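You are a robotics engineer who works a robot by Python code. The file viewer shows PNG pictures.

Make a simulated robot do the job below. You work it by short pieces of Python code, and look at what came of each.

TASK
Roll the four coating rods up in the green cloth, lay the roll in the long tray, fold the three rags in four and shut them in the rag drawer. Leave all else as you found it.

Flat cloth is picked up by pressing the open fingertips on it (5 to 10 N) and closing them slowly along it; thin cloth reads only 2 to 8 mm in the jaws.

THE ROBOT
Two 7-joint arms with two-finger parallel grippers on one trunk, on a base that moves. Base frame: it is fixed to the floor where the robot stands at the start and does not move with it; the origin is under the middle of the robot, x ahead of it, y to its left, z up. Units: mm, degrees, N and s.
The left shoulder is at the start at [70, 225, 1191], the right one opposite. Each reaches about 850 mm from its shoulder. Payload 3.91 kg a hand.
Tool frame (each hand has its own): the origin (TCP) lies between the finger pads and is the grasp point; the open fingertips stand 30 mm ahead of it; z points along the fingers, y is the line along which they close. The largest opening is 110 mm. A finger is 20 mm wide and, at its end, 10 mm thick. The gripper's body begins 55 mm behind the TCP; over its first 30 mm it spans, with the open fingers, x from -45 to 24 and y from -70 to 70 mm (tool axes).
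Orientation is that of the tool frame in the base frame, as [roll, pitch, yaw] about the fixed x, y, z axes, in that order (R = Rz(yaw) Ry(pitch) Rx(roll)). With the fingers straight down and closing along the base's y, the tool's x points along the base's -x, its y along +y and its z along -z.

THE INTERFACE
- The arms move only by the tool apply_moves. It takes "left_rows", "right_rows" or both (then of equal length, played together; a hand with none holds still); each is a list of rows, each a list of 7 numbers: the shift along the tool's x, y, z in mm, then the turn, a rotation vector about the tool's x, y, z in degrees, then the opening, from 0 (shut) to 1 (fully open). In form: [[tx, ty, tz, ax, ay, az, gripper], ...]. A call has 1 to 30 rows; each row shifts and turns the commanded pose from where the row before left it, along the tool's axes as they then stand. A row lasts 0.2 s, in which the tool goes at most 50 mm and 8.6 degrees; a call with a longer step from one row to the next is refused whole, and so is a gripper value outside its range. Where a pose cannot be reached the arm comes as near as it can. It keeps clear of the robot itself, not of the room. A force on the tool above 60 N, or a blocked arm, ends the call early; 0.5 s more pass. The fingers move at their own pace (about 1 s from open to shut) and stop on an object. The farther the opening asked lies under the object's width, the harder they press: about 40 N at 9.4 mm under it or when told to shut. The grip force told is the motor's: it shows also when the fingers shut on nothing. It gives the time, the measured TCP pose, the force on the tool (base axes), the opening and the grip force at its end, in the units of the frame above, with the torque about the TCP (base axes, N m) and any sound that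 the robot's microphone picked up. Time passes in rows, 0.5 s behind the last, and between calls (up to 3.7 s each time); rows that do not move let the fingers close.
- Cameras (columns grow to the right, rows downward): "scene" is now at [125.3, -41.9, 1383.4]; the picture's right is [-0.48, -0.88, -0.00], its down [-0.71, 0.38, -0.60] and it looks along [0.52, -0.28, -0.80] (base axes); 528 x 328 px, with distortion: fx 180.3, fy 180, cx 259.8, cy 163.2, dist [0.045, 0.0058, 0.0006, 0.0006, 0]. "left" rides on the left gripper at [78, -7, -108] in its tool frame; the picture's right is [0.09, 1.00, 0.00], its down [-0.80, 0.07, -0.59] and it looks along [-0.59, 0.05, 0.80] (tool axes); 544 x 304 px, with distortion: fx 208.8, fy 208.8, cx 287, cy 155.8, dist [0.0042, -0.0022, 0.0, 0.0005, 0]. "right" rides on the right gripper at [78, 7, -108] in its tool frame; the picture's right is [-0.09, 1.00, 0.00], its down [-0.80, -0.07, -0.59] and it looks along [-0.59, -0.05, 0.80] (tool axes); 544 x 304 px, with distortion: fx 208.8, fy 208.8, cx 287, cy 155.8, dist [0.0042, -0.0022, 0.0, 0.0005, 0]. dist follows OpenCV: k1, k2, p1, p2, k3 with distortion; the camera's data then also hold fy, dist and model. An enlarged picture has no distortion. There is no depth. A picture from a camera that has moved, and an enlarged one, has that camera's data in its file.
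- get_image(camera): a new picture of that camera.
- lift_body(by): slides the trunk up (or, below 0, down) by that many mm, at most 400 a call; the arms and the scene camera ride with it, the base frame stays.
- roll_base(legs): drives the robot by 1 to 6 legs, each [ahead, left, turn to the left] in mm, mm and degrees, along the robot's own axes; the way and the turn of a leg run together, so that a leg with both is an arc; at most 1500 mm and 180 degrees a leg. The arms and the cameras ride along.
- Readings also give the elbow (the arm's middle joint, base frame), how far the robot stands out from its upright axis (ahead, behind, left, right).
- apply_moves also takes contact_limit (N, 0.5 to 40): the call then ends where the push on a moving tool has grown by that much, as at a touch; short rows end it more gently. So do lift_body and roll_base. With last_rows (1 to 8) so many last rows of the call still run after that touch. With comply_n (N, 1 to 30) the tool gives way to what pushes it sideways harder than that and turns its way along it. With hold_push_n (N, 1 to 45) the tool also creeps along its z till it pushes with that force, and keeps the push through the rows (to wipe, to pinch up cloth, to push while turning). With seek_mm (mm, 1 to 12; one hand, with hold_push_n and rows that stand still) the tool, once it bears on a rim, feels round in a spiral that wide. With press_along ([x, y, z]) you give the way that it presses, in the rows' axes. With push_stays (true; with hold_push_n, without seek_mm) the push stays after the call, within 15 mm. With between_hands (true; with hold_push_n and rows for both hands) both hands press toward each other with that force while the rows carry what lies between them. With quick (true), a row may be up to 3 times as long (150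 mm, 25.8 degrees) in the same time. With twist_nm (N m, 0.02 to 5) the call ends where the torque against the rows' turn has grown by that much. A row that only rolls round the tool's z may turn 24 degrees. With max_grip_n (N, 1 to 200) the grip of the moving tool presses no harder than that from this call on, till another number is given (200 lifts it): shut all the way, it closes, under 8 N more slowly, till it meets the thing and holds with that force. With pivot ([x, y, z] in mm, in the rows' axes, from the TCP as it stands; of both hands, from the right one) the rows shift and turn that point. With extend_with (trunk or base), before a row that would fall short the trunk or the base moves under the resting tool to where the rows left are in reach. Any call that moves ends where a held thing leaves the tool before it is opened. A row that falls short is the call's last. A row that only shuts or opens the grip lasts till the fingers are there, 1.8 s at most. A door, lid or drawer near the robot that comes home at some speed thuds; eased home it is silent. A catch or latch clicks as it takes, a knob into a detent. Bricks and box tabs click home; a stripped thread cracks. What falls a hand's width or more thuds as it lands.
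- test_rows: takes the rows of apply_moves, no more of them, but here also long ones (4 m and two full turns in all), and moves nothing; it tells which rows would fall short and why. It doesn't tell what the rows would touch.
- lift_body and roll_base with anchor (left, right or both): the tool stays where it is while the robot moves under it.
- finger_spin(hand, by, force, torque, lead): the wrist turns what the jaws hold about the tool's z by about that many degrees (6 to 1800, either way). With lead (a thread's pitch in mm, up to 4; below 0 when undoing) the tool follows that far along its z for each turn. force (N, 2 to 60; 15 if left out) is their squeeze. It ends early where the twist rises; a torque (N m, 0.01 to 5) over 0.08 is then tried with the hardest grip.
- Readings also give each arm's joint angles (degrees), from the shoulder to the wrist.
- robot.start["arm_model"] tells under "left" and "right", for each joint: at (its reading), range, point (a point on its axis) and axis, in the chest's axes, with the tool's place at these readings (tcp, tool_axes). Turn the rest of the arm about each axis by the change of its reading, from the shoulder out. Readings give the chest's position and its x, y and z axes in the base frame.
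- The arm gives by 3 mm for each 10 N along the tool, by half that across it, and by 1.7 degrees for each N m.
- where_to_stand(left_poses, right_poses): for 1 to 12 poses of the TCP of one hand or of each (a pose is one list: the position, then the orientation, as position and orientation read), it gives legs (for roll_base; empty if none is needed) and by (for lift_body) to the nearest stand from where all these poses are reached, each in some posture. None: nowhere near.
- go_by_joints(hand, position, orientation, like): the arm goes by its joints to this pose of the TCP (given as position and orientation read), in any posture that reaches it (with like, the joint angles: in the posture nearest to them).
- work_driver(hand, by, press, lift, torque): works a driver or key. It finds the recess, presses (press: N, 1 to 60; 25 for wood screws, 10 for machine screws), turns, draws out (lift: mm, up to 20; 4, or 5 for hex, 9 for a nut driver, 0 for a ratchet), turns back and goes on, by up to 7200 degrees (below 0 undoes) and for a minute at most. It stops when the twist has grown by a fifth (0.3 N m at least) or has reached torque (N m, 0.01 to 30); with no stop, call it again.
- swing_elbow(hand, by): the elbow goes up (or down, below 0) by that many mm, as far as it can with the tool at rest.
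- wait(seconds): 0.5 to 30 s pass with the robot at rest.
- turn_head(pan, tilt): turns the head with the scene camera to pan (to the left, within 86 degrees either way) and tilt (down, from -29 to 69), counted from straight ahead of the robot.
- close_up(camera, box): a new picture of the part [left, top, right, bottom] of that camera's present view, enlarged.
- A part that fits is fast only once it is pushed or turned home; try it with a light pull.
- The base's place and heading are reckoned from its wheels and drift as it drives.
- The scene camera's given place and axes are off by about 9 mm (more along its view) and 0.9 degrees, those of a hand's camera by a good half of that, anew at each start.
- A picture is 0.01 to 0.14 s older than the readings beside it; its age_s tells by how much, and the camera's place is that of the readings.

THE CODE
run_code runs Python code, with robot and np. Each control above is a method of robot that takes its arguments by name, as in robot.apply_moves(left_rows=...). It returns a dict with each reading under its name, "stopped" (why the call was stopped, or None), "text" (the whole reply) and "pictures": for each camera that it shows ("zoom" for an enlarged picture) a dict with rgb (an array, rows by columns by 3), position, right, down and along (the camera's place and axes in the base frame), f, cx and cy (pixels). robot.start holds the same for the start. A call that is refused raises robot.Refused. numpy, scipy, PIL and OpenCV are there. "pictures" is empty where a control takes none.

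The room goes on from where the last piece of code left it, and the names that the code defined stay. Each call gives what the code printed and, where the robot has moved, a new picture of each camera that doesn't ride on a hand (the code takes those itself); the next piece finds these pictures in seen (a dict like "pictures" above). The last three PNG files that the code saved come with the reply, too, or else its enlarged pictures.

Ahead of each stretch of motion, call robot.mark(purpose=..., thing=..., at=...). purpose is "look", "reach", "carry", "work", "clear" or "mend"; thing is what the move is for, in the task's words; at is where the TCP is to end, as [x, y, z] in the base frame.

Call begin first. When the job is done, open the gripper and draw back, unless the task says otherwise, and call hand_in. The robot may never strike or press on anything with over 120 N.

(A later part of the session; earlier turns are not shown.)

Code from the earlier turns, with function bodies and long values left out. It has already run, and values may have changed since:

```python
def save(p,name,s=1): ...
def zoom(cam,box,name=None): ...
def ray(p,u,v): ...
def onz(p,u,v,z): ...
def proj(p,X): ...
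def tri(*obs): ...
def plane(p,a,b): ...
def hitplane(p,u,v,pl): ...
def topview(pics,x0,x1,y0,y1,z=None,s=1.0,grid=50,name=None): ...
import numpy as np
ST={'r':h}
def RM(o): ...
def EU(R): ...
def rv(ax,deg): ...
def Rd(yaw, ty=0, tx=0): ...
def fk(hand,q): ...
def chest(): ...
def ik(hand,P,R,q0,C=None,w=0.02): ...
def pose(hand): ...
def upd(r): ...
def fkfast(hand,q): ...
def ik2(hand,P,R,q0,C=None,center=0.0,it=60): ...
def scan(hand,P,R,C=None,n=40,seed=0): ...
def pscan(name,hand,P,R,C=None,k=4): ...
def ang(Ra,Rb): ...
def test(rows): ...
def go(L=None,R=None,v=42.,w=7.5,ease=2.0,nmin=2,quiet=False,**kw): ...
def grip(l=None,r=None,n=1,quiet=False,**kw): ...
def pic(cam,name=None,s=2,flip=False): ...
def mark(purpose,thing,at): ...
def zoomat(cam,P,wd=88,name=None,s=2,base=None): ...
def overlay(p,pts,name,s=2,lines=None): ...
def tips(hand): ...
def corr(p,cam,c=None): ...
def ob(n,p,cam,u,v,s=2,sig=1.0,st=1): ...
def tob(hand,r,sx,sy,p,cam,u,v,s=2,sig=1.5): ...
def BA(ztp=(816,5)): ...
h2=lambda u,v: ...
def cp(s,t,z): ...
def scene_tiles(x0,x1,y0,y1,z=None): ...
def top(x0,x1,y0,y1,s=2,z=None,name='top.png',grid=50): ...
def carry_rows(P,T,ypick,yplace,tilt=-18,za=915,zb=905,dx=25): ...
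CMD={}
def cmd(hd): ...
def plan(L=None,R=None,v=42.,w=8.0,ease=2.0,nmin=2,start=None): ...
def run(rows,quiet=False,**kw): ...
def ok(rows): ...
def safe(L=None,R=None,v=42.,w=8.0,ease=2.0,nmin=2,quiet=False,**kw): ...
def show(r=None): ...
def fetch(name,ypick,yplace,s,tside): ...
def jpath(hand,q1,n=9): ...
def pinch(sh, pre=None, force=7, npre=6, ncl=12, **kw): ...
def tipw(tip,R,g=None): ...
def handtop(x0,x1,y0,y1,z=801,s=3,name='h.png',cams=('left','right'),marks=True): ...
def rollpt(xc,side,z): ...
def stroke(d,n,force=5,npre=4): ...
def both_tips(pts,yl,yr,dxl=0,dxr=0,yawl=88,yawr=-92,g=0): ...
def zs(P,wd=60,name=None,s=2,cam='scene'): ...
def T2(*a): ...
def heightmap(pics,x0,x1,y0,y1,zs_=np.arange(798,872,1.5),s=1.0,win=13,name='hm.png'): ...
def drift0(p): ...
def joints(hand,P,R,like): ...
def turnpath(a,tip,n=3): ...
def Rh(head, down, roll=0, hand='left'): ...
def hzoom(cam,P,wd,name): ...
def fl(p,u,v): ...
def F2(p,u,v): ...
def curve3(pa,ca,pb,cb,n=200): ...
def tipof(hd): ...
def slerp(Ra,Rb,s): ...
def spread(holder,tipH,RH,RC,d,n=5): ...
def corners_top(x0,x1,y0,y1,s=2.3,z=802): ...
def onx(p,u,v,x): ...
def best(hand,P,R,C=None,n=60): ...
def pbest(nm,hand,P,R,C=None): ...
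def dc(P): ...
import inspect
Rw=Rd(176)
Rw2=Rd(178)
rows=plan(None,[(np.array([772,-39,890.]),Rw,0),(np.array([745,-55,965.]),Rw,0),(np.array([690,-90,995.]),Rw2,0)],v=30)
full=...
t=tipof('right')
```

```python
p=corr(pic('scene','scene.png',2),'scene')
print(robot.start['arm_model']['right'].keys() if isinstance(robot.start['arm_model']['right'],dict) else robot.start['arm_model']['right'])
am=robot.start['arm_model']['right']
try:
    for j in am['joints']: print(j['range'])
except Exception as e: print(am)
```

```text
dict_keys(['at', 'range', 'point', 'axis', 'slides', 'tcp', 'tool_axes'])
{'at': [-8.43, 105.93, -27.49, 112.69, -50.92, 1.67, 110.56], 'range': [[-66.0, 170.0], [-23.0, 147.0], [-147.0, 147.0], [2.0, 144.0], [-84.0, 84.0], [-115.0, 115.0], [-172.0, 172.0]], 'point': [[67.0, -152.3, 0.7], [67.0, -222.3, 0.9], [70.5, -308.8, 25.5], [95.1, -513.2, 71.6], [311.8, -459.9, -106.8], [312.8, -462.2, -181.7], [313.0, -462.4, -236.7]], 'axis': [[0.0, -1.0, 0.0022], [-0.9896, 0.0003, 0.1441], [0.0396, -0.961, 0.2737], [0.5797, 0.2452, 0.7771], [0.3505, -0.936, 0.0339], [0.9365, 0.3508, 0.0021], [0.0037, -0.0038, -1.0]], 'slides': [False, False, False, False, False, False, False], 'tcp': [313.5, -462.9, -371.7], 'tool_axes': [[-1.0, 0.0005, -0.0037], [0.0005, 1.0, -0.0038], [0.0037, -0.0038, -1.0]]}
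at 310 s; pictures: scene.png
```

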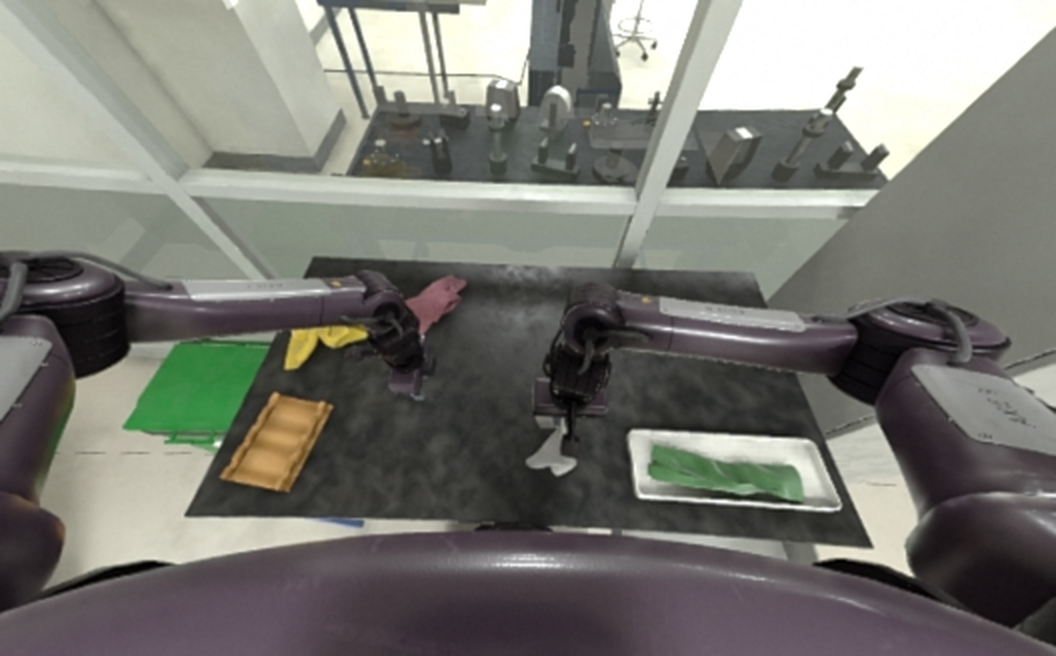

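```python
c=np.array(p['position'])
a1=onz(p,*h2(1056,350),800)-c;a2=onz(p,*h2(1056,168),800)-c
print(c,a1,a2,onz(p,*h2(830,438),0),onz(p,*h2(810,420),0)-[214,0,0])
A=np.array([a1[:2],-a2[:2]]).T;s=np.linalg.solve(A,np.array([-214,-3.]));print('pillar edge',c[:2]+s[0]*a1[:2])
def Rl(yaw,lean): return rv([1,0,0],lean)@Rd(yaw)   # lean>0: fingers point to +y (hand leans to -y)
print(Rl(178,30)[:,2])
W=[tipw([560,-130,955],Rl(178,0),0),tipw([462,-190,915],Rl(178,10),0),tipw([455,-270,860],Rl(178,25),0),tipw([455,-320,790],Rl(178,35),0),tipw([455,-385,725],Rl(178,38),0),tipw([455,-445,678],Rl(178,38),0)]
rows=plan(None,W,v=40);print(len(rows['right_rows']));print(robot.test_rows(**rows)['text'])
for w in W: pbest('w','right',w[0],w[1])
```

```text
[ 479.9   -5.2 1608.2] [  460.2 -1284.1  -808.2] [ 1153.8 -1784.9  -808.2] [  945.5 -1368.      0. ] [  809.  -1320.6     0. ]
pillar edge [ 748.5 -754.8]
[ 0.   0.5 -0.9]
18
right hand would fall short: row 17, 18 (row 17: the arm is stretched; short by 6.0 mm and 0.0 degrees; the last pose is in reach with the trunk moved by -100.0 mm; with extend_with the robot looks for a place from which the rows are in reach)
w ([-38, -3, -4, 130, -67, -95, 70], [247.0, -203.0, 1178.0], 14)
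w ([-50, 65, -21, 134, -29, -47, 93], [325.0, -490.0, 1324.0], 10)
w ([-20, 85, -60, 114, -9, -4, 94], [409.0, -520.0, 1380.0], 30)
w ([-9, 73, -71, 87, -12, 22, 89], [407.0, -504.0, 1321.0], 57)
w ([1, 58, -81, 53, -13, 42, 84], [423.0, -468.0, 1252.0], 51)
w None
at 310 s; pictures: scene
```

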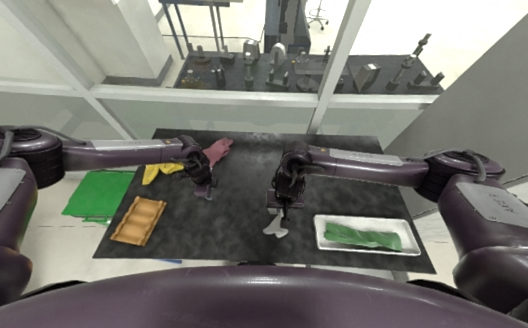

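```python
W1=[tipw([560,-135,955],Rl(178,0),0),tipw([470,-195,925],Rl(178,8),0),tipw([455,-262,880],Rl(178,20),0),tipw([455,-275,845],Rl(178,25),0)]
W2=[tipw([455,-305,805],Rl(178,28),0),tipw([455,-385,740],Rl(178,28),0),tipw([455,-435,695],Rl(178,25),0),tipw([455,-455,676],Rl(178,25),0)]
rows=plan(None,W1+W2,v=40);print(len(rows['right_rows']));print(robot.test_rows(**rows)['text'])
```

```text
18
every row is in reach
at 310 s; pictures: scene
```

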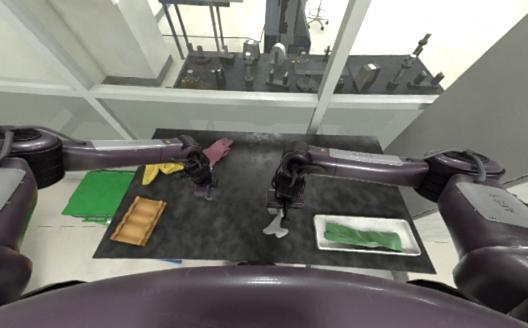

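```python
safe(None,W1,v=42)
ph=corr(pic('right','h.png',2,True),'right')
```

```text
l [791.2, 192.8, 910.8] [-179.9, -0.1, 88.2] F [-0.4, 2.3, 2.1] w 36.3 g 0.1 q [72, 36, -113, 85, -55, -12, 46]
r [455.5, -287.7, 871.4] [155.0, -1.1, 178.1] F [-1.3, 0.9, 0.3] w 8.2 g 39.6 q [23, 82, -107, 111, -5, -3, 97]
t 313.6 base [344.4, 1.6, -0.0] chest z 1425.4 []
at 314 s; pictures: scene, h.png
```

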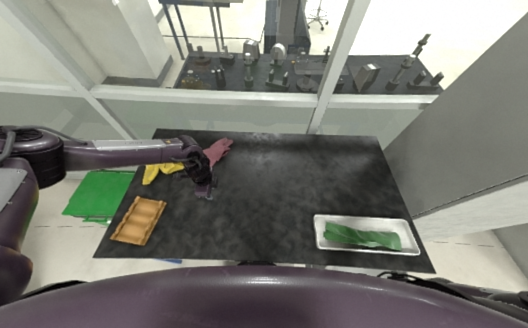

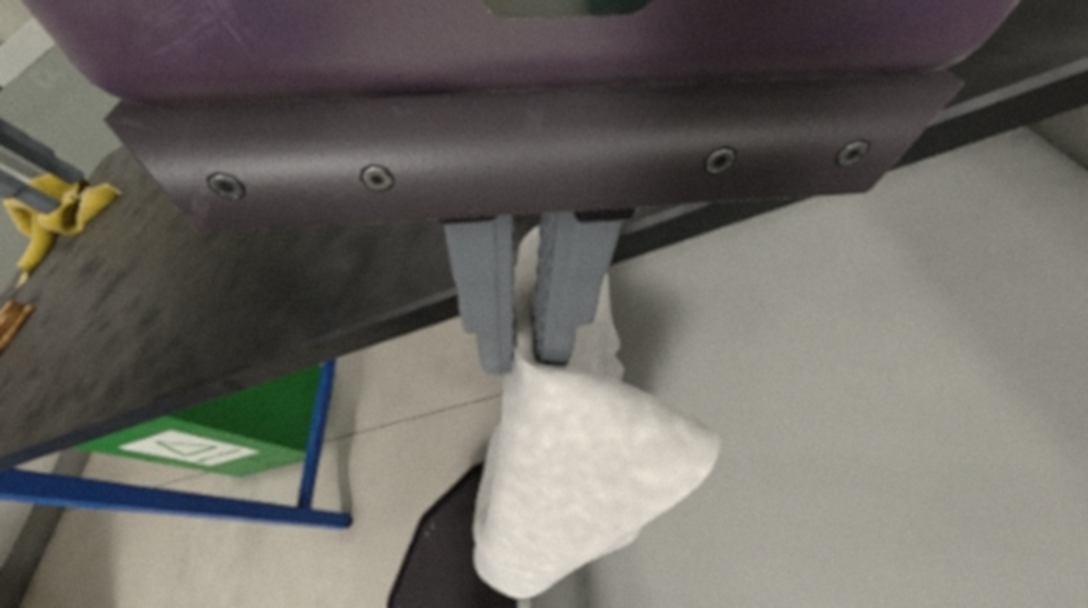

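```python
safe(None,W2[:3],v=28)
ph=corr(pic('right','h.png',2,True),'right')
```

```text
l [791.2, 192.8, 910.8] [-179.9, -0.1, 88.2] F [-0.4, 2.4, 2.1] w 36.3 g 0.0 q [72, 36, -113, 85, -55, -12, 46]
r [454.9, -447.7, 722.3] [154.9, -1.1, 178.1] F [0.1, 2.2, -0.5] w 8.2 g 39.0 q [13, 57, -107, 52, 6, 31, 103]
t 316.6 base [344.4, 1.6, -0.0] chest z 1425.2 []
at 317 s; pictures: scene, h.png
```

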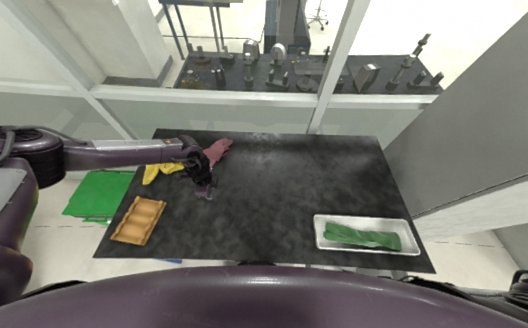

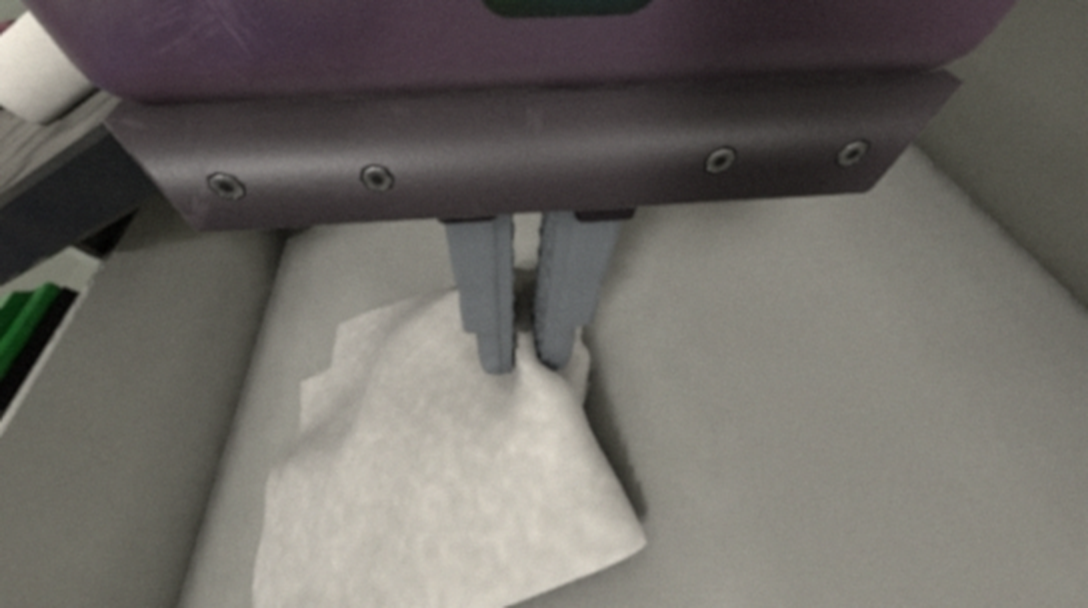

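```python
t=tipof('right');print(t)
for uv in [(340,323),(302,380),(268,478),(253,600),(645,542),(585,340),(590,400),(457,290),(290,235),(180,600),(915,148),(1085,315)]:
    print(uv,onz(ph,*F2(ph,*uv),664),onz(ph,*F2(ph,*uv),680))
z=hzoom('right',t+[0,0,-15],70,'z.png')
```

```text
[ 454.8 -435.   695.1]
Traceback (most recent call last):
  File "code113", line 4, in <module>
    print(uv,onz(ph,*F2(ph,*uv),664),onz(ph,*F2(ph,*uv),680))
             ~~~^^^^^^^^^^^^^^^^^^^^
TypeError: onz() takes 4 positional arguments but 5 were given
at 317 s; pictures: none, as the robot has not moved
```

```python
print(F2(ph,340,323)[1:])
for uv in [(340,323),(302,380),(268,478),(253,600),(645,542),(585,340),(590,400),(457,290),(290,235),(180,600),(915,148),(1085,315)]:
    a=F2(ph,*uv);print(uv,onz(ph,*h2(*a[1:]),664),onz(ph,*h2(*a[1:]),680))
z=hzoom('right',t+[0,0,-15],70,'z.png')
```

```text
(747, 284)
(340, 323) [ 528.6 -310.3  664. ] [ 513.6 -327.5  680. ]
(302, 380) [ 498.3 -287.   664. ] [ 486.4 -306.5  680. ]
(268, 478) [ 447.2 -275.6  664. ] [ 440.4 -296.4  680. ]
(253, 600) [ 395.4 -282.2  664. ] [ 393.9 -302.3  680. ]
(645, 542) [ 390.6 -454.2  664. ] [ 389.6 -456.8  680. ]
(585, 340) [ 465.6 -452.   664. ] [ 456.9 -454.8  680. ]
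(590, 400) [ 439.9 -447.9  664. ] [ 433.9 -451.1  680. ]
(457, 290) [ 518.4 -391.9  664. ] [ 504.4 -400.8  680. ]
(290, 235) [ 638.9 -242.7  664. ] [ 612.7 -266.8  680. ]
(180, 600) [ 401.1 -232.6  664. ] [ 399.1 -257.7  680. ]
(915, 148) [ 499.3 -592.2  664. ] [ 487.2 -580.7  680. ]
(1085, 315) [ 424.3 -588.5  664. ] [ 419.9 -577.4  680. ]
at 317 s; pictures: z.png
```

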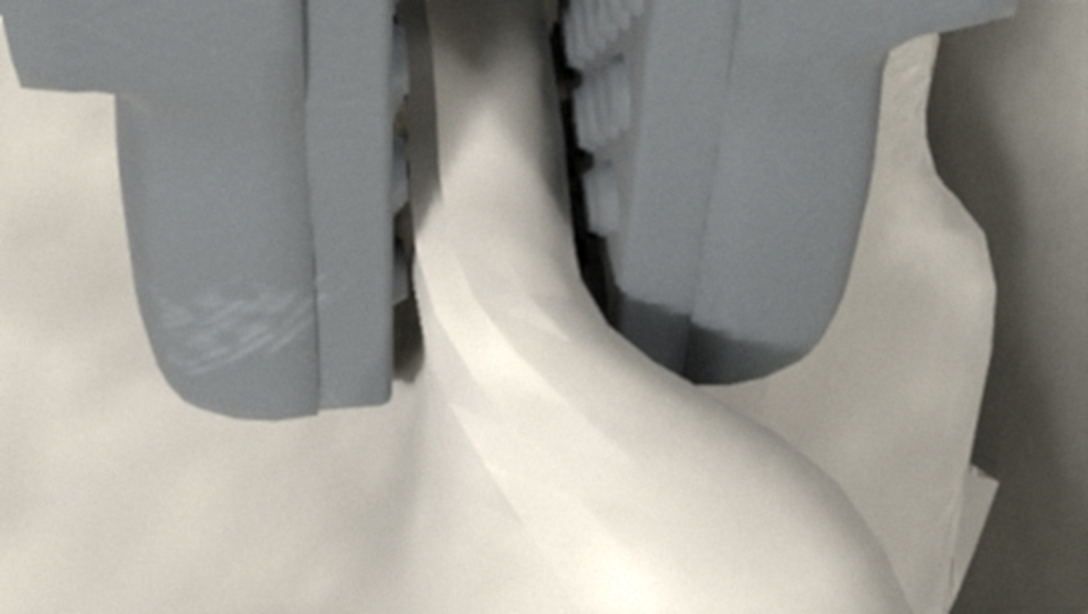

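```python
z=hzoom('right',[445,-450,668],46,'z.png')
z2=hzoom('right',[470,-350,668],130,'z2.png')
```

```text
at 317 s; pictures: z.png, z2.png
```

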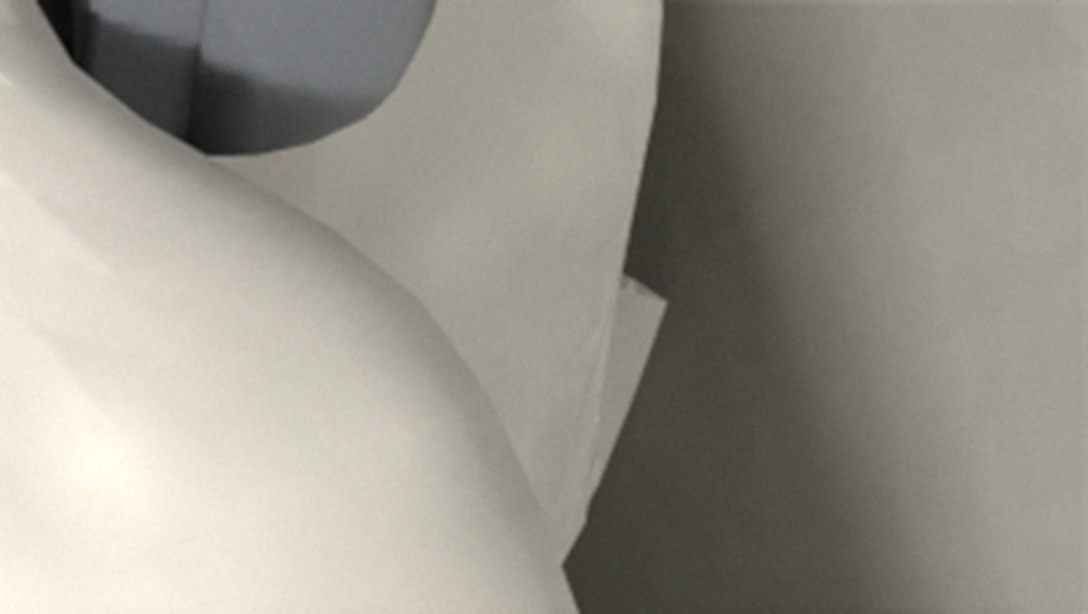

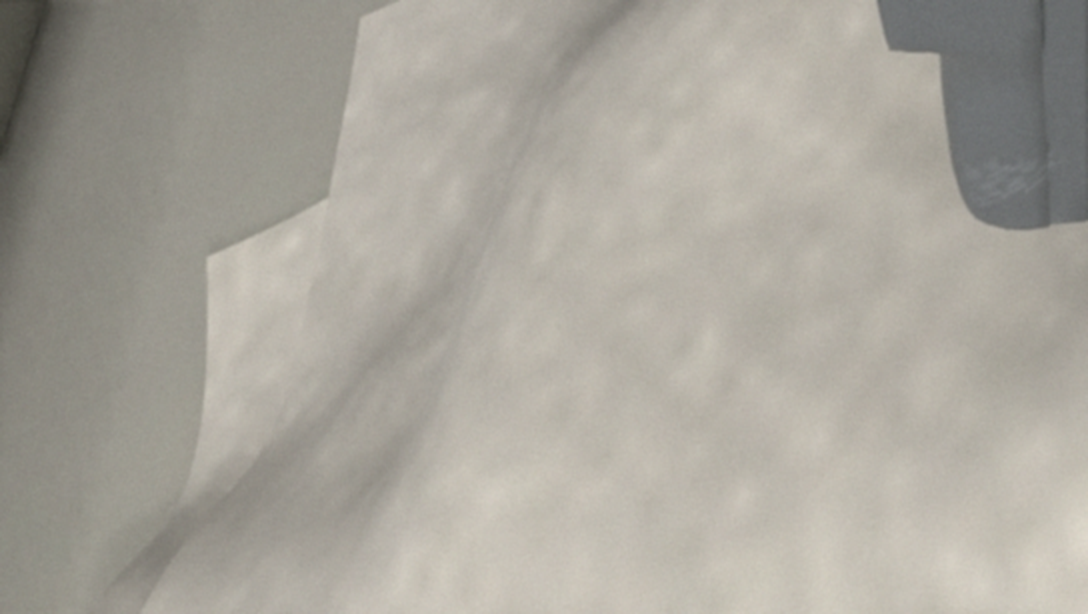

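```python
X=447
Wa=[tipw([452,-400,780],Rl(178,22),0),tipw([X+5,-290,870],Rl(178,15),0),tipw([X+20,-190,900],Rl(178,10),0),tipw([X+25,-135,895],Rl(178,10),0)]
Wb=[tipw([X+10,-135,835],Rl(178,15),0),tipw([X,-170,795],Rl(178,22),0),tipw([X,-220,778],Rl(178,25),0),tipw([X,-265,745],Rl(178,25),0),tipw([X+3,-310,705],Rl(178,25),0),tipw([X+8,-370,688],Rl(178,25),0),tipw([X+13,-445,684],Rl(178,25),0)]
rows=plan(None,Wa+Wb,v=42);print(len(rows['right_rows']));print(robot.test_rows(**rows)['text'])
for w in Wa[2:]+Wb[:2]: pbest('w','right',w[0],w[1])
```

```text
22
every row is in reach
w ([-47, 61, -22, 131, -31, -47, 90], [314.0, -482.0, 1307.0], 13)
w ([-36, 51, -34, 129, -30, -57, 88], [311.0, -451.0, 1257.0], 15)
w ([-22, 57, -56, 117, -16, -42, 87], [359.0, -466.0, 1256.0], 27)
w ([-16, 61, -64, 106, -12, -22, 88], [378.0, -479.0, 1269.0], 38)
at 317 s; pictures: scene
```

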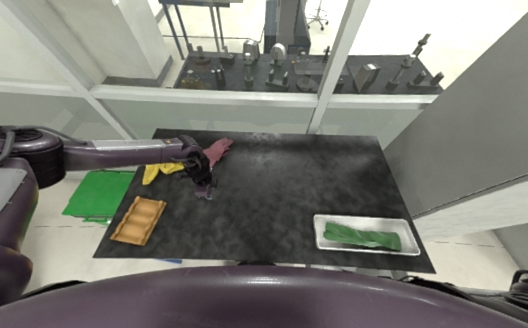

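```python
mark('mend','white rag',[460,-458,711])
Wa[2]=tipw([X+12,-190,900],Rl(178,10),0);Wa[3]=tipw([X+13,-132,893],Rl(178,10),0)
safe(None,Wa+[tipw([X+8,-132,850],Rl(178,14),0)],v=42)
ph=corr(pic('right','h.png',2,True),'right')
```

```text
l [791.1, 193.2, 910.7] [-179.9, -0.1, 88.2] F [0.4, 1.7, 1.6] w 36.3 g 0.0 q [72, 36, -113, 85, -55, -12, 46]
r [454.9, -139.6, 878.1] [166.5, -0.7, 178.0] F [0.3, -1.0, -1.7] w 8.2 g 39.9 q [26, 60, -109, 120, -9, -44, 110]
t 320.2 base [344.4, 1.6, -0.0] chest z 1424.6 []
at 320 s; pictures: scene, h.png
```

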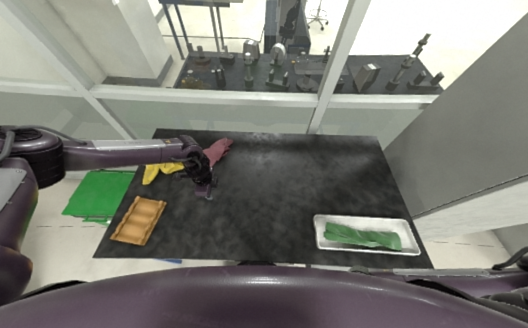

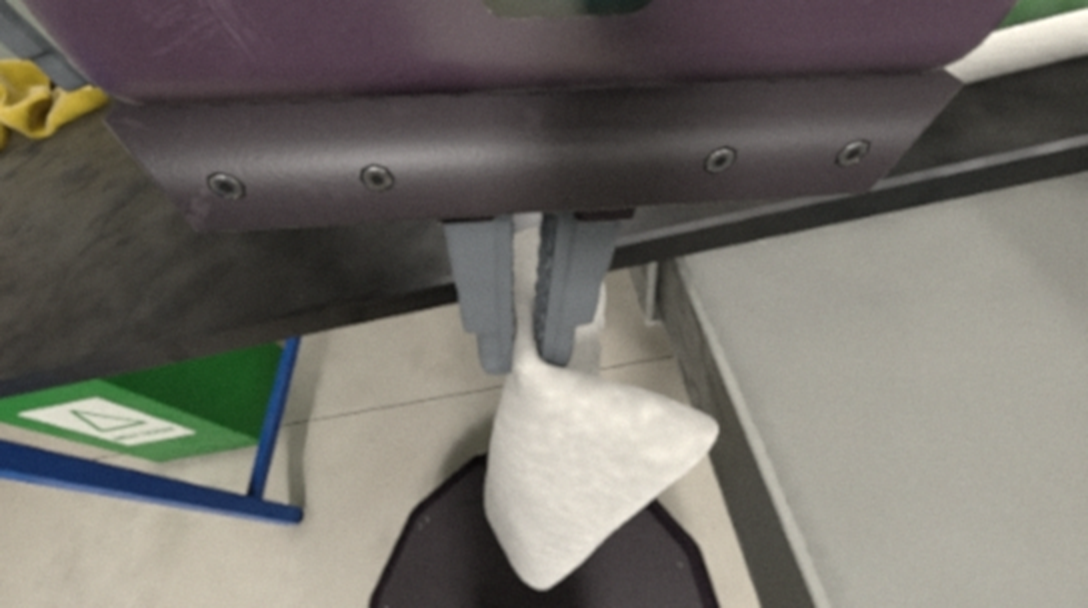

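```python
def fz(p,u,v,z): return onz(p,*h2(*F2(p,u,v)[1:]),z)
print(fz(ph,680,262,750),fz(ph,820,590,750))
mark('carry','white rag',[460,-458,711])
Wb=[tipw([X+3,-150,810],Rl(178,19),0),tipw([X,-185,786],Rl(178,23),0),tipw([X,-225,774],Rl(178,25),0),tipw([X,-265,742],Rl(178,25),0),tipw([X+3,-305,705],Rl(178,25),0),tipw([X+8,-365,688],Rl(178,25),0),tipw([X+13,-440,684],Rl(178,25),0)]
safe(None,Wb,v=28)
ph=corr(pic('right','h.png',2,True),'right')
```

```text
[ 544.7 -229.6  750. ] [ 369.3 -223.7  750. ]
l [791.2, 192.7, 910.8] [-179.9, -0.1, 88.2] F [0.5, 1.8, 1.5] w 36.3 g 0.1 q [72, 36, -113, 85, -55, -12, 46]
r [460.1, -453.3, 710.7] [154.9, -0.8, 178.0] F [-0.2, 2.2, -0.3] w 8.2 g 39.6 q [12, 54, -108, 46, 8, 34, 105]
t 324.8 base [344.4, 1.6, -0.0] chest z 1424.4 []
at 325 s; pictures: scene, h.png
```

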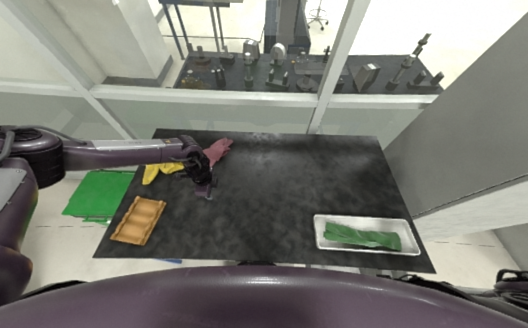

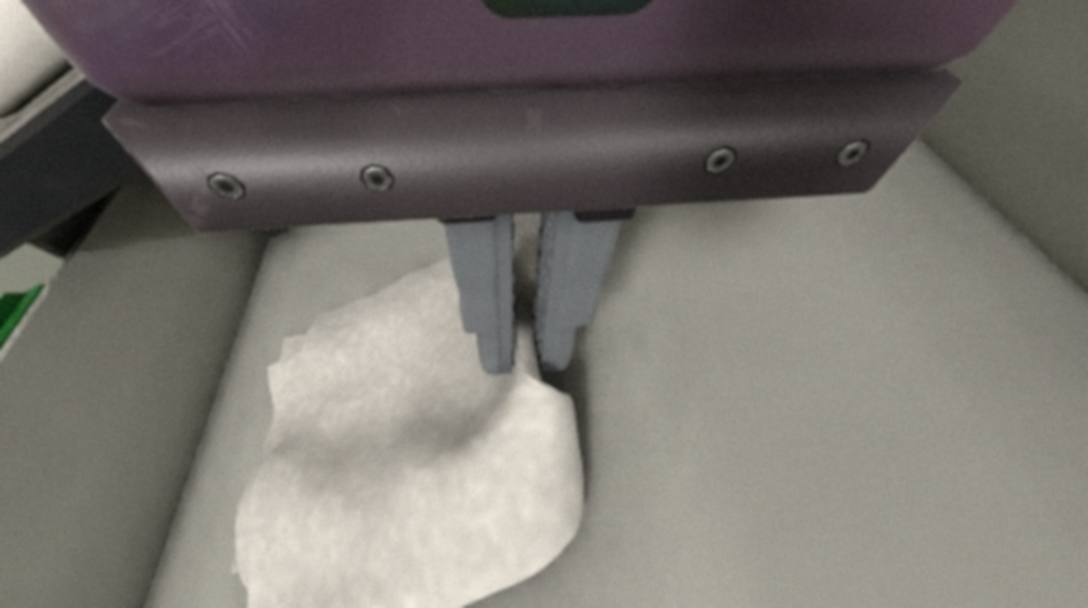

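```python
for uv in [(268,365),(285,338),(320,315),(445,260),(235,530),(232,570),(248,605),(465,607),(560,555),(583,500),(570,397)]:
    print(uv,fz(ph,*uv,664),fz(ph,*uv,685))
z2=hzoom('right',[420,-370,668],200,'z2.png')
```

```text
(268, 365) [ 514.7 -276.   664. ] [ 496.  -306.3  685. ]
(285, 338) [ 529.7 -285.2  664. ] [ 508.8 -314.1  685. ]
(320, 315) [ 536.1 -311.   664. ] [ 514.2 -336.2  685. ]
(445, 260) [ 537.3 -397.4  664. ] [ 515.3 -410.1  685. ]
(235, 530) [ 428.6 -281.8  664. ] [ 422.3 -311.2  685. ]
(232, 570) [ 412.6 -286.   664. ] [ 408.6 -314.8  685. ]
(248, 605) [ 398.7 -300.4  664. ] [ 396.8 -327.1  685. ]
(465, 607) [ 386.9 -400.3  664. ] [ 386.6 -412.5  685. ]
(560, 555) [ 396.  -434.9  664. ] [ 394.5 -442.2  685. ]
(583, 500) [ 409.7 -445.7  664. ] [ 406.2 -451.4  685. ]
(570, 397) [ 444.2 -448.7  664. ] [ 435.7 -454.   685. ]
at 325 s; pictures: z2.png
```

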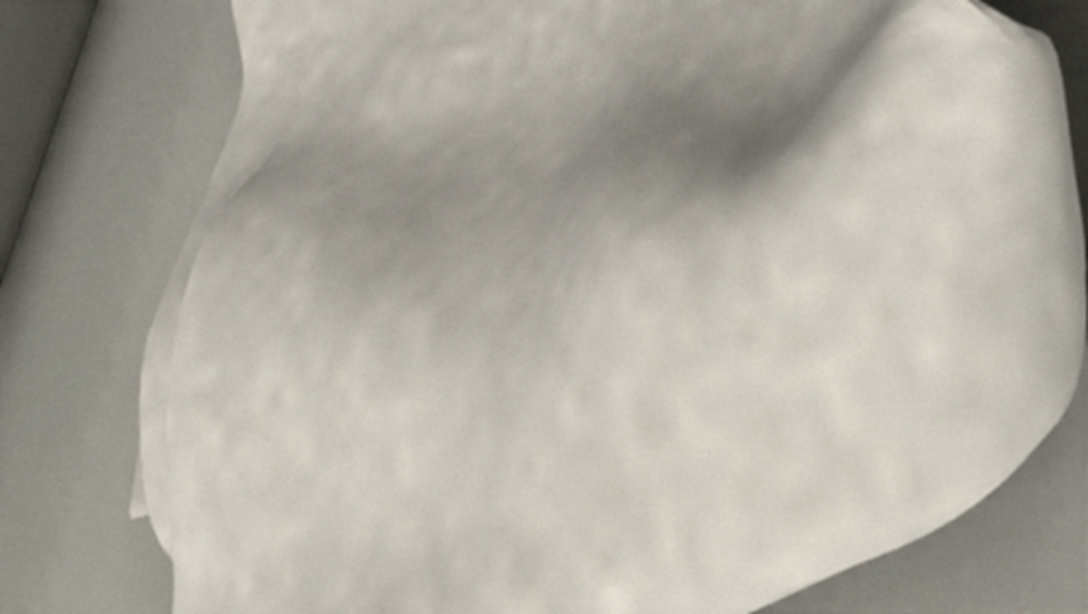

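```python
safe(None,[tipw([461,-450,677],Rl(178,25),0)],v=20,quiet=True)
mark('clear','white rag',[440,-385,860])
grip(r=32,n=3,quiet=True)
safe(None,[tipw([461,-468,715],Rl(178,25),32),tipw([450,-440,780],Rl(178,12),32),tipw([440,-385,830],Rl(178,0),32)],v=36)
ph=corr(pic('right','h.png',2,True),'right')
```

```text
l [791.2, 192.8, 910.8] [-179.9, -0.1, 88.2] F [-0.2, 2.0, 1.2] w 36.3 g 0.1 q [72, 36, -113, 85, -55, -12, 46]
r [440.4, -385.1, 860.1] [-180.0, 0.1, 178.1] F [0.2, -0.7, -0.1] w 32.1 g 0.1 q [29, 85, -115, 112, -4, -26, 95]
t 329.0 base [344.4, 1.7, -0.0] chest z 1425.4 []
at 329 s; pictures: scene, h.png
```

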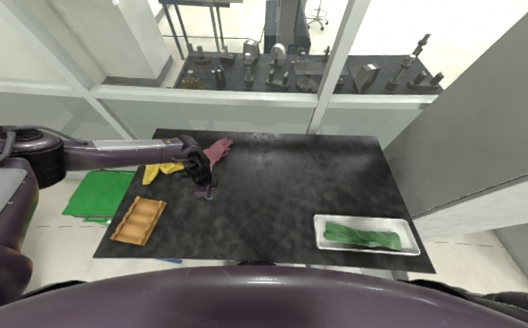

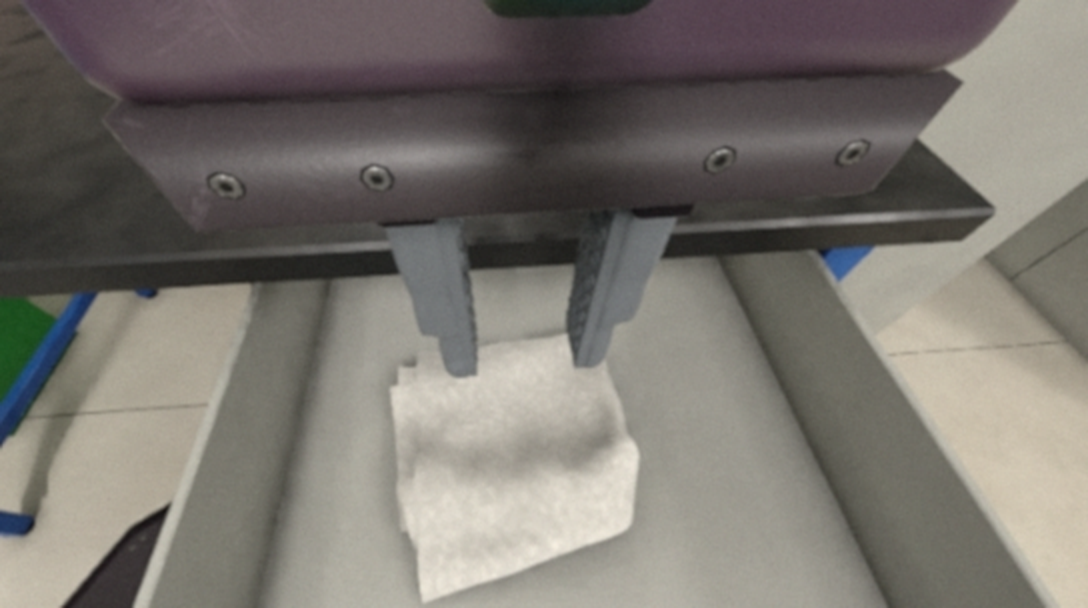

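```python
z2=hzoom('right',[455,-380,668],250,'z2.png')
for uv in [(390,386),(398,368),(418,340),(568,335),(638,450),(632,528),(424,602),(405,535)]:
    print(uv,fz(ph,*uv,664),fz(ph,*uv,690))
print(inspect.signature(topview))
topview([z2],350,570,-500,-250,668,3,20,'top.png')
```

```text
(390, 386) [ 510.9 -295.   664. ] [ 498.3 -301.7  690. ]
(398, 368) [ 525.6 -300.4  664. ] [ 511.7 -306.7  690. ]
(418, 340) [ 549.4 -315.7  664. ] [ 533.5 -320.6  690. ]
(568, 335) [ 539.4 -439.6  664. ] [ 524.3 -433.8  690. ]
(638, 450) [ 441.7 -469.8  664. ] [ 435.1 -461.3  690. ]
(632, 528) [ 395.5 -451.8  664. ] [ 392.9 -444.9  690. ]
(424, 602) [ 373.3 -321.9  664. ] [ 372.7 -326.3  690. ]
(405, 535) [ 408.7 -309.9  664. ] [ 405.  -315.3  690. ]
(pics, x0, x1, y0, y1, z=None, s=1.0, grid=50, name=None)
at 329 s; pictures: z2.png, top.png
```

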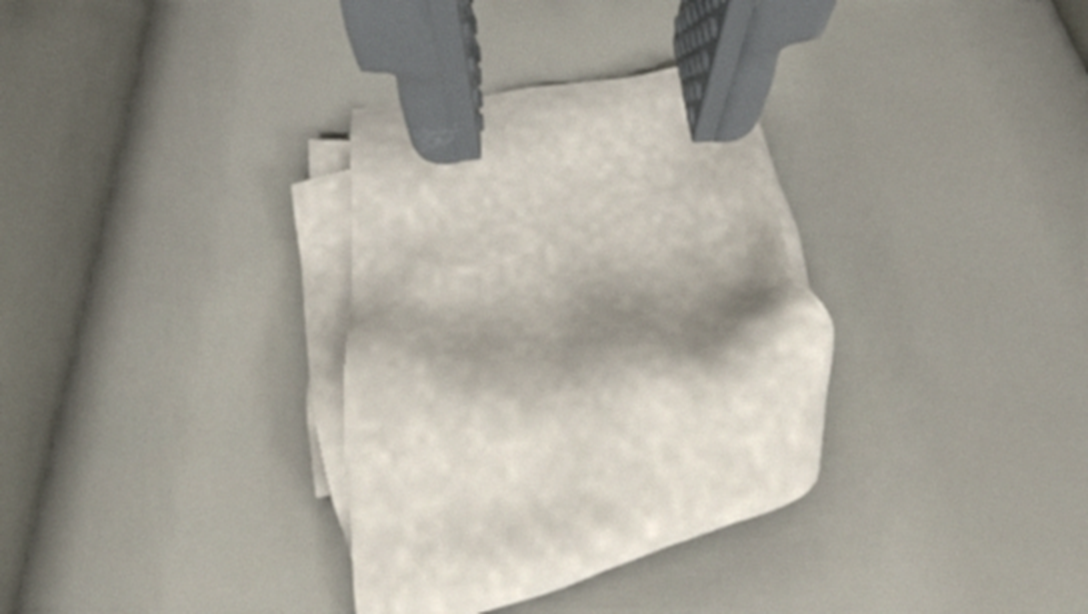

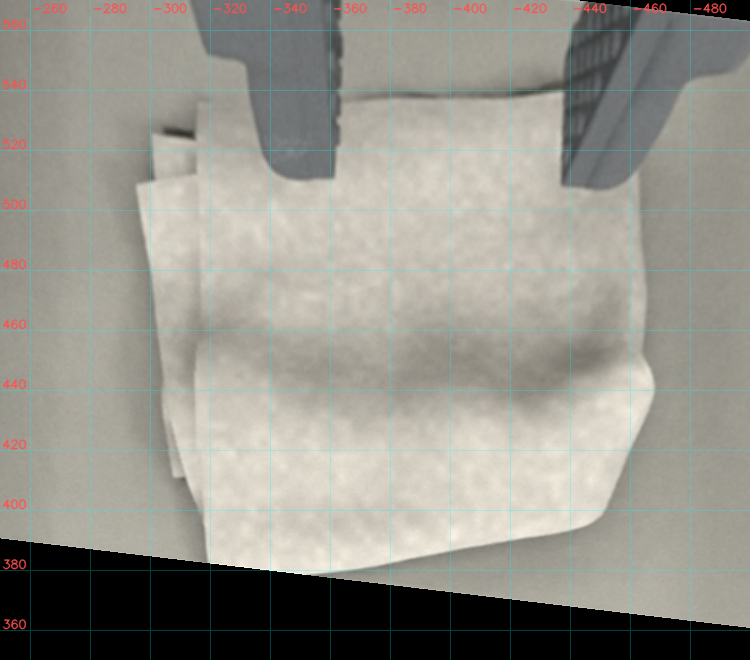

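```python
ST['white1']=[z2,ph]
a=zs([1060,225,810],70,'z.png');b=zs([975,480,815],88,'z2.png')
c_=hzoom('left',[1020,230,810],160,'l.png')
```

```text
at 329 s; pictures: z.png, z2.png, l.png
```

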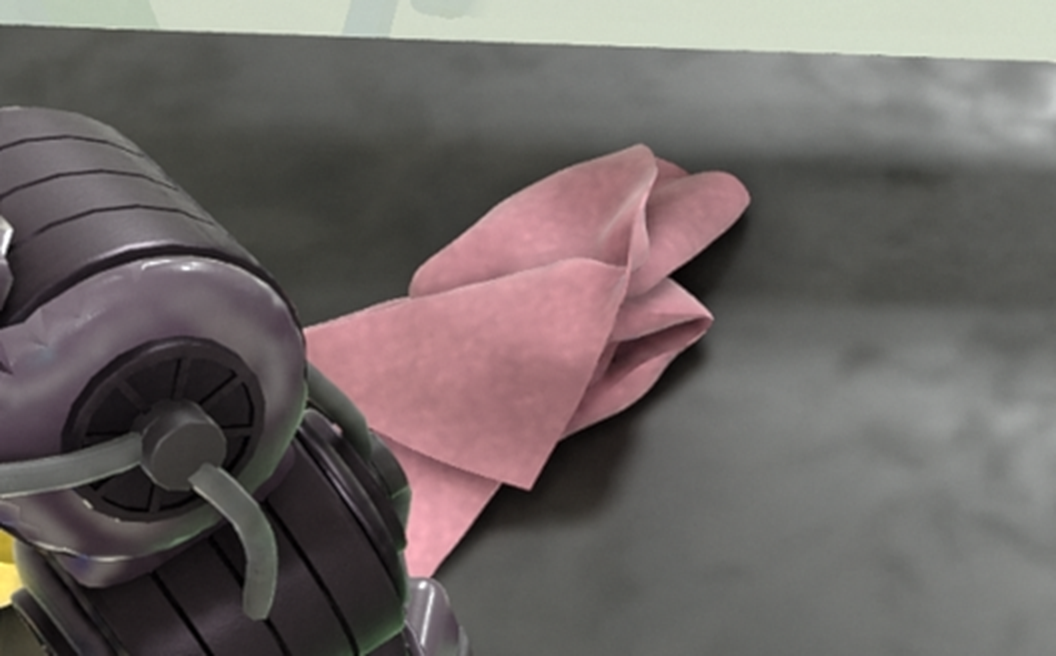

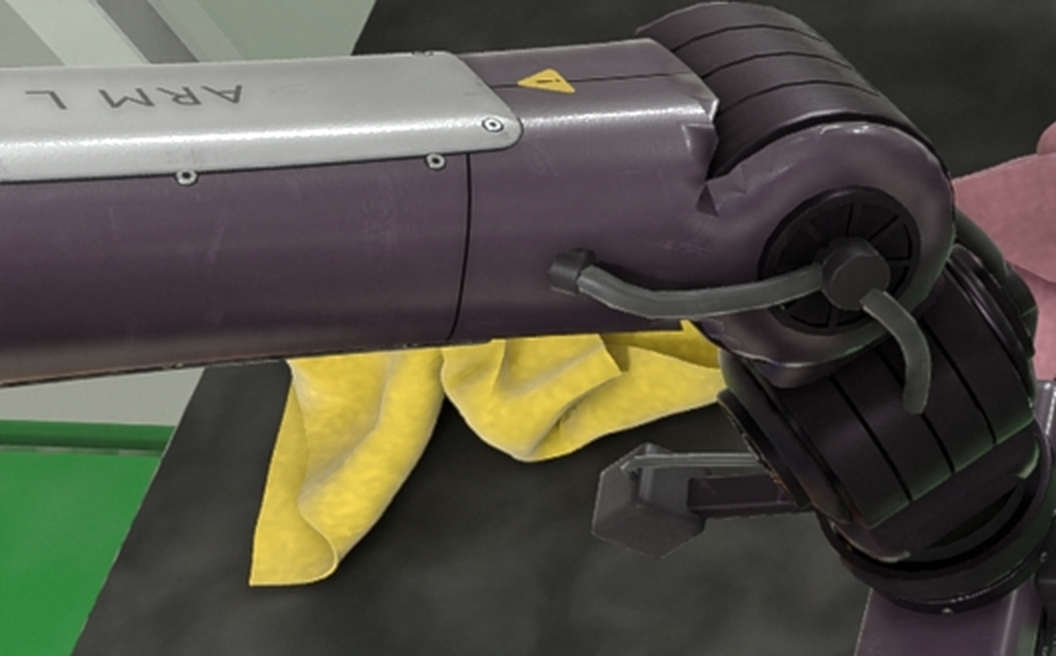

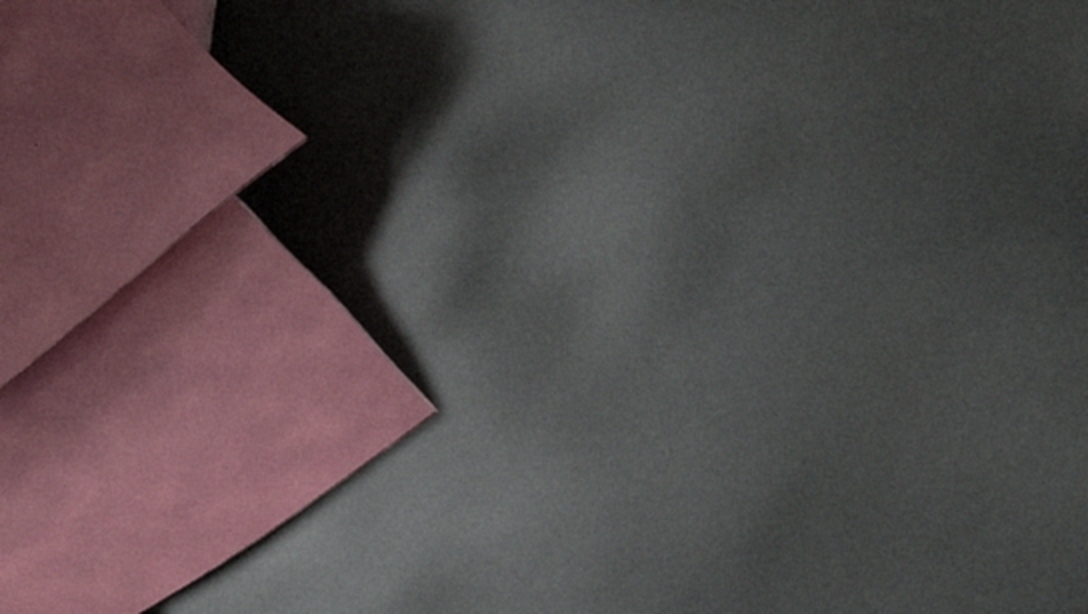

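```python
mark('reach','pink rag',[985,238,831])
safe([(np.array([815,235,925.]),Rd(88),32)],[(np.array([452,-325,905.]),Rd(186),32)],v=40,quiet=True)
z3=hzoom('right',[455,-380,668],200,'z2.png')
ST['white2']=z3
hm=heightmap([ST['white1'][0],z3],370,550,-475,-285,zs_=np.arange(655,715,1.0),s=2.5,win=25,name='hm.png')
```

```text
at 331 s; pictures: scene, z2.png
```

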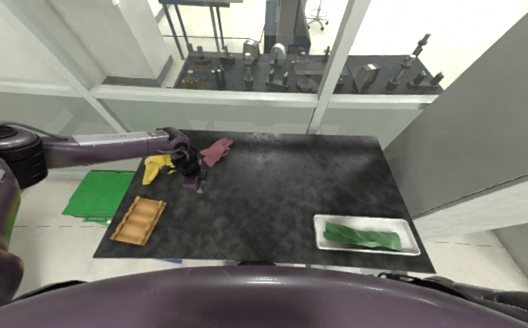

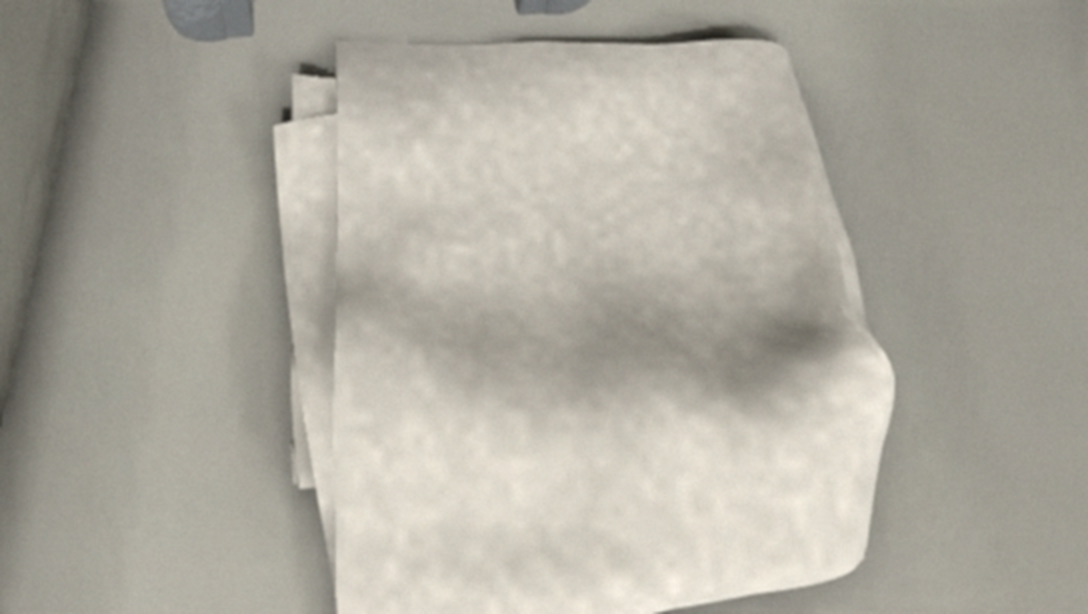

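```python
print(type(hm), [np.shape(x) for x in hm] if isinstance(hm,tuple) else np.shape(hm))
pa=ST['white1'][0]
def flp(p,u,v): return F2(p,u,v)
for nm,a,b in [('bottom far corner',(309,140),(293,74)),('mid corner',(292,185),(274,125)),('top corner',(353,108),(338,42)),('bottom near',(316,497),(299,488)),('spine kink',(832,330),(893,385)),('near spine',(815,488),(860,568))]:
    print(nm,T2(F2(pa,*a),F2(z3,*b)))
Hm=hm[0] if isinstance(hm,tuple) else hm
print(np.round(Hm[::30,::30]).astype(int))
```

```text
<class 'tuple'> [(450, 475), (450, 475)]
bottom far corner (array([ 522.6, -302.2,  672.7]), [0.3, 0.3])
mid corner (array([ 505.9, -297.2,  673.1]), [0.2, 0.2])
top corner (array([ 537.1, -316. ,  666.4]), [0.0, 0.0])
bottom near (array([ 410.1, -309.1,  673.7]), [0.1, 0.1])
spine kink (array([ 434.8, -462.7,  683.3]), [0.3, 0.3])
near spine (array([ 395.7, -448.3,  673. ]), [0.1, 0.1])
[[662 679 690 672 665 676 675 659 660 659 661 662 662 661 678 663]
 [657 655 663 663 675 689 655 664 667 665 668 667 667 684 686 689]
 [666 668 667 666 663 687 709 665 667 669 670 667 668 701 687 712]
 [677 670 670 669 670 655 713 669 668 666 667 667 674 707 674 671]
 [658 673 671 670 669 668 665 666 665 660 665 665 667 671 680 669]
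 [655 670 668 670 668 667 665 663 663 665 663 662 664 678 683 673]
 [660 668 667 669 667 668 665 665 665 665 663 664 670 671 686 674]
 [661 668 669 671 669 669 666 666 666 666 667 667 670 672 686 677]
 [669 708 673 677 674 671 668 669 666 672 673 671 673 674 686 679]
 [667 663 677 680 680 678 675 674 675 675 680 678 680 687 690 683]
 [661 666 677 680 680 679 678 680 680 683 684 685 694 688 686 680]
 [661 668 675 678 680 679 678 678 683 686 684 687 688 687 680 667]
 [670 660 672 672 677 674 677 677 680 681 685 683 684 683 674 662]
 [666 681 664 670 673 674 677 675 679 680 681 679 676 676 669 665]
 [709 713 662 655 660 713 711 685 663 668 708 713 655 671 699 661]]
at 331 s; pictures: none, as the robot has not moved
```

```python
safe([(np.array([850,262,915.]),Rd(88),32)],[(np.array([500,-270,950.]),Rd(205),32),(np.array([680,-130,965.]),Rd(250),32)],v=44,quiet=True)
r=upd(robot.roll_base(legs=[[95,0,0]]));CMD.clear();show()
a=zs([1060,225,810],80,'z.png');pl=corr(pic('left','l.png',2,True),'left');c_=hzoom('left',[1040,260,810],240,'z2.png')
```

```text
Traceback (most recent call last):
  File "code125", line 2, in <module>
    safe([(np.array([850,262,915.]),Rd(88),32)],[(np.array([500,-270,950.]),Rd(205),32),(np.array([680,-130,965.]),Rd(250),32)],v=44,quiet=True)
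    ~~~~^^^^^^^^^^^^^^^^^^^^^^^^^^^^^^^^^^^^^^^^^^^^^^^^^^^^^^^^^^^^^^^^^^^^^^^^^^^^^^^^^^^^^^^^^^^^^^^^^^^^^^^^^^^^^^^^^^^^^^^^^^^^^^^^^^^^^^^^
ValueError: Expected number of rotations to be equal to number of timestamps given, got 3 rotations and 2 timestamps.
at 331 s; pictures: none, as the robot has not moved
```

```python
safe([(np.array([827,244,922.]),Rd(88),32),(np.array([850,262,915.]),Rd(88),32)],[(np.array([500,-270,950.]),Rd(205),32),(np.array([680,-130,965.]),Rd(250),32)],v=44,quiet=True)
r=upd(robot.roll_base(legs=[[95,0,0]]));CMD.clear();show()
a=zs([1060,225,810],80,'z.png');pl=corr(pic('left','l.png',2,True),'left');c_=hzoom('left',[1040,260,810],240,'z2.png')
```

```text
l [943.7, 263.5, 913.6] [-179.8, -0.1, 88.3] F [-0.3, 1.6, 1.0] w 33.2 g 0.0 q [74, 37, -113, 71, -55, -3, 34]
r [773.7, -128.5, 964.8] [179.9, 0.0, -109.8] F [0.8, 1.0, -1.0] w 32.1 g 0.0 q [60, 40, -96, 110, -73, -30, 87]
t 335.8 base [439.4, -1.0, -0.2] chest z 1425.0 []
at 336 s; pictures: scene, z.png, l.png, z2.png
```

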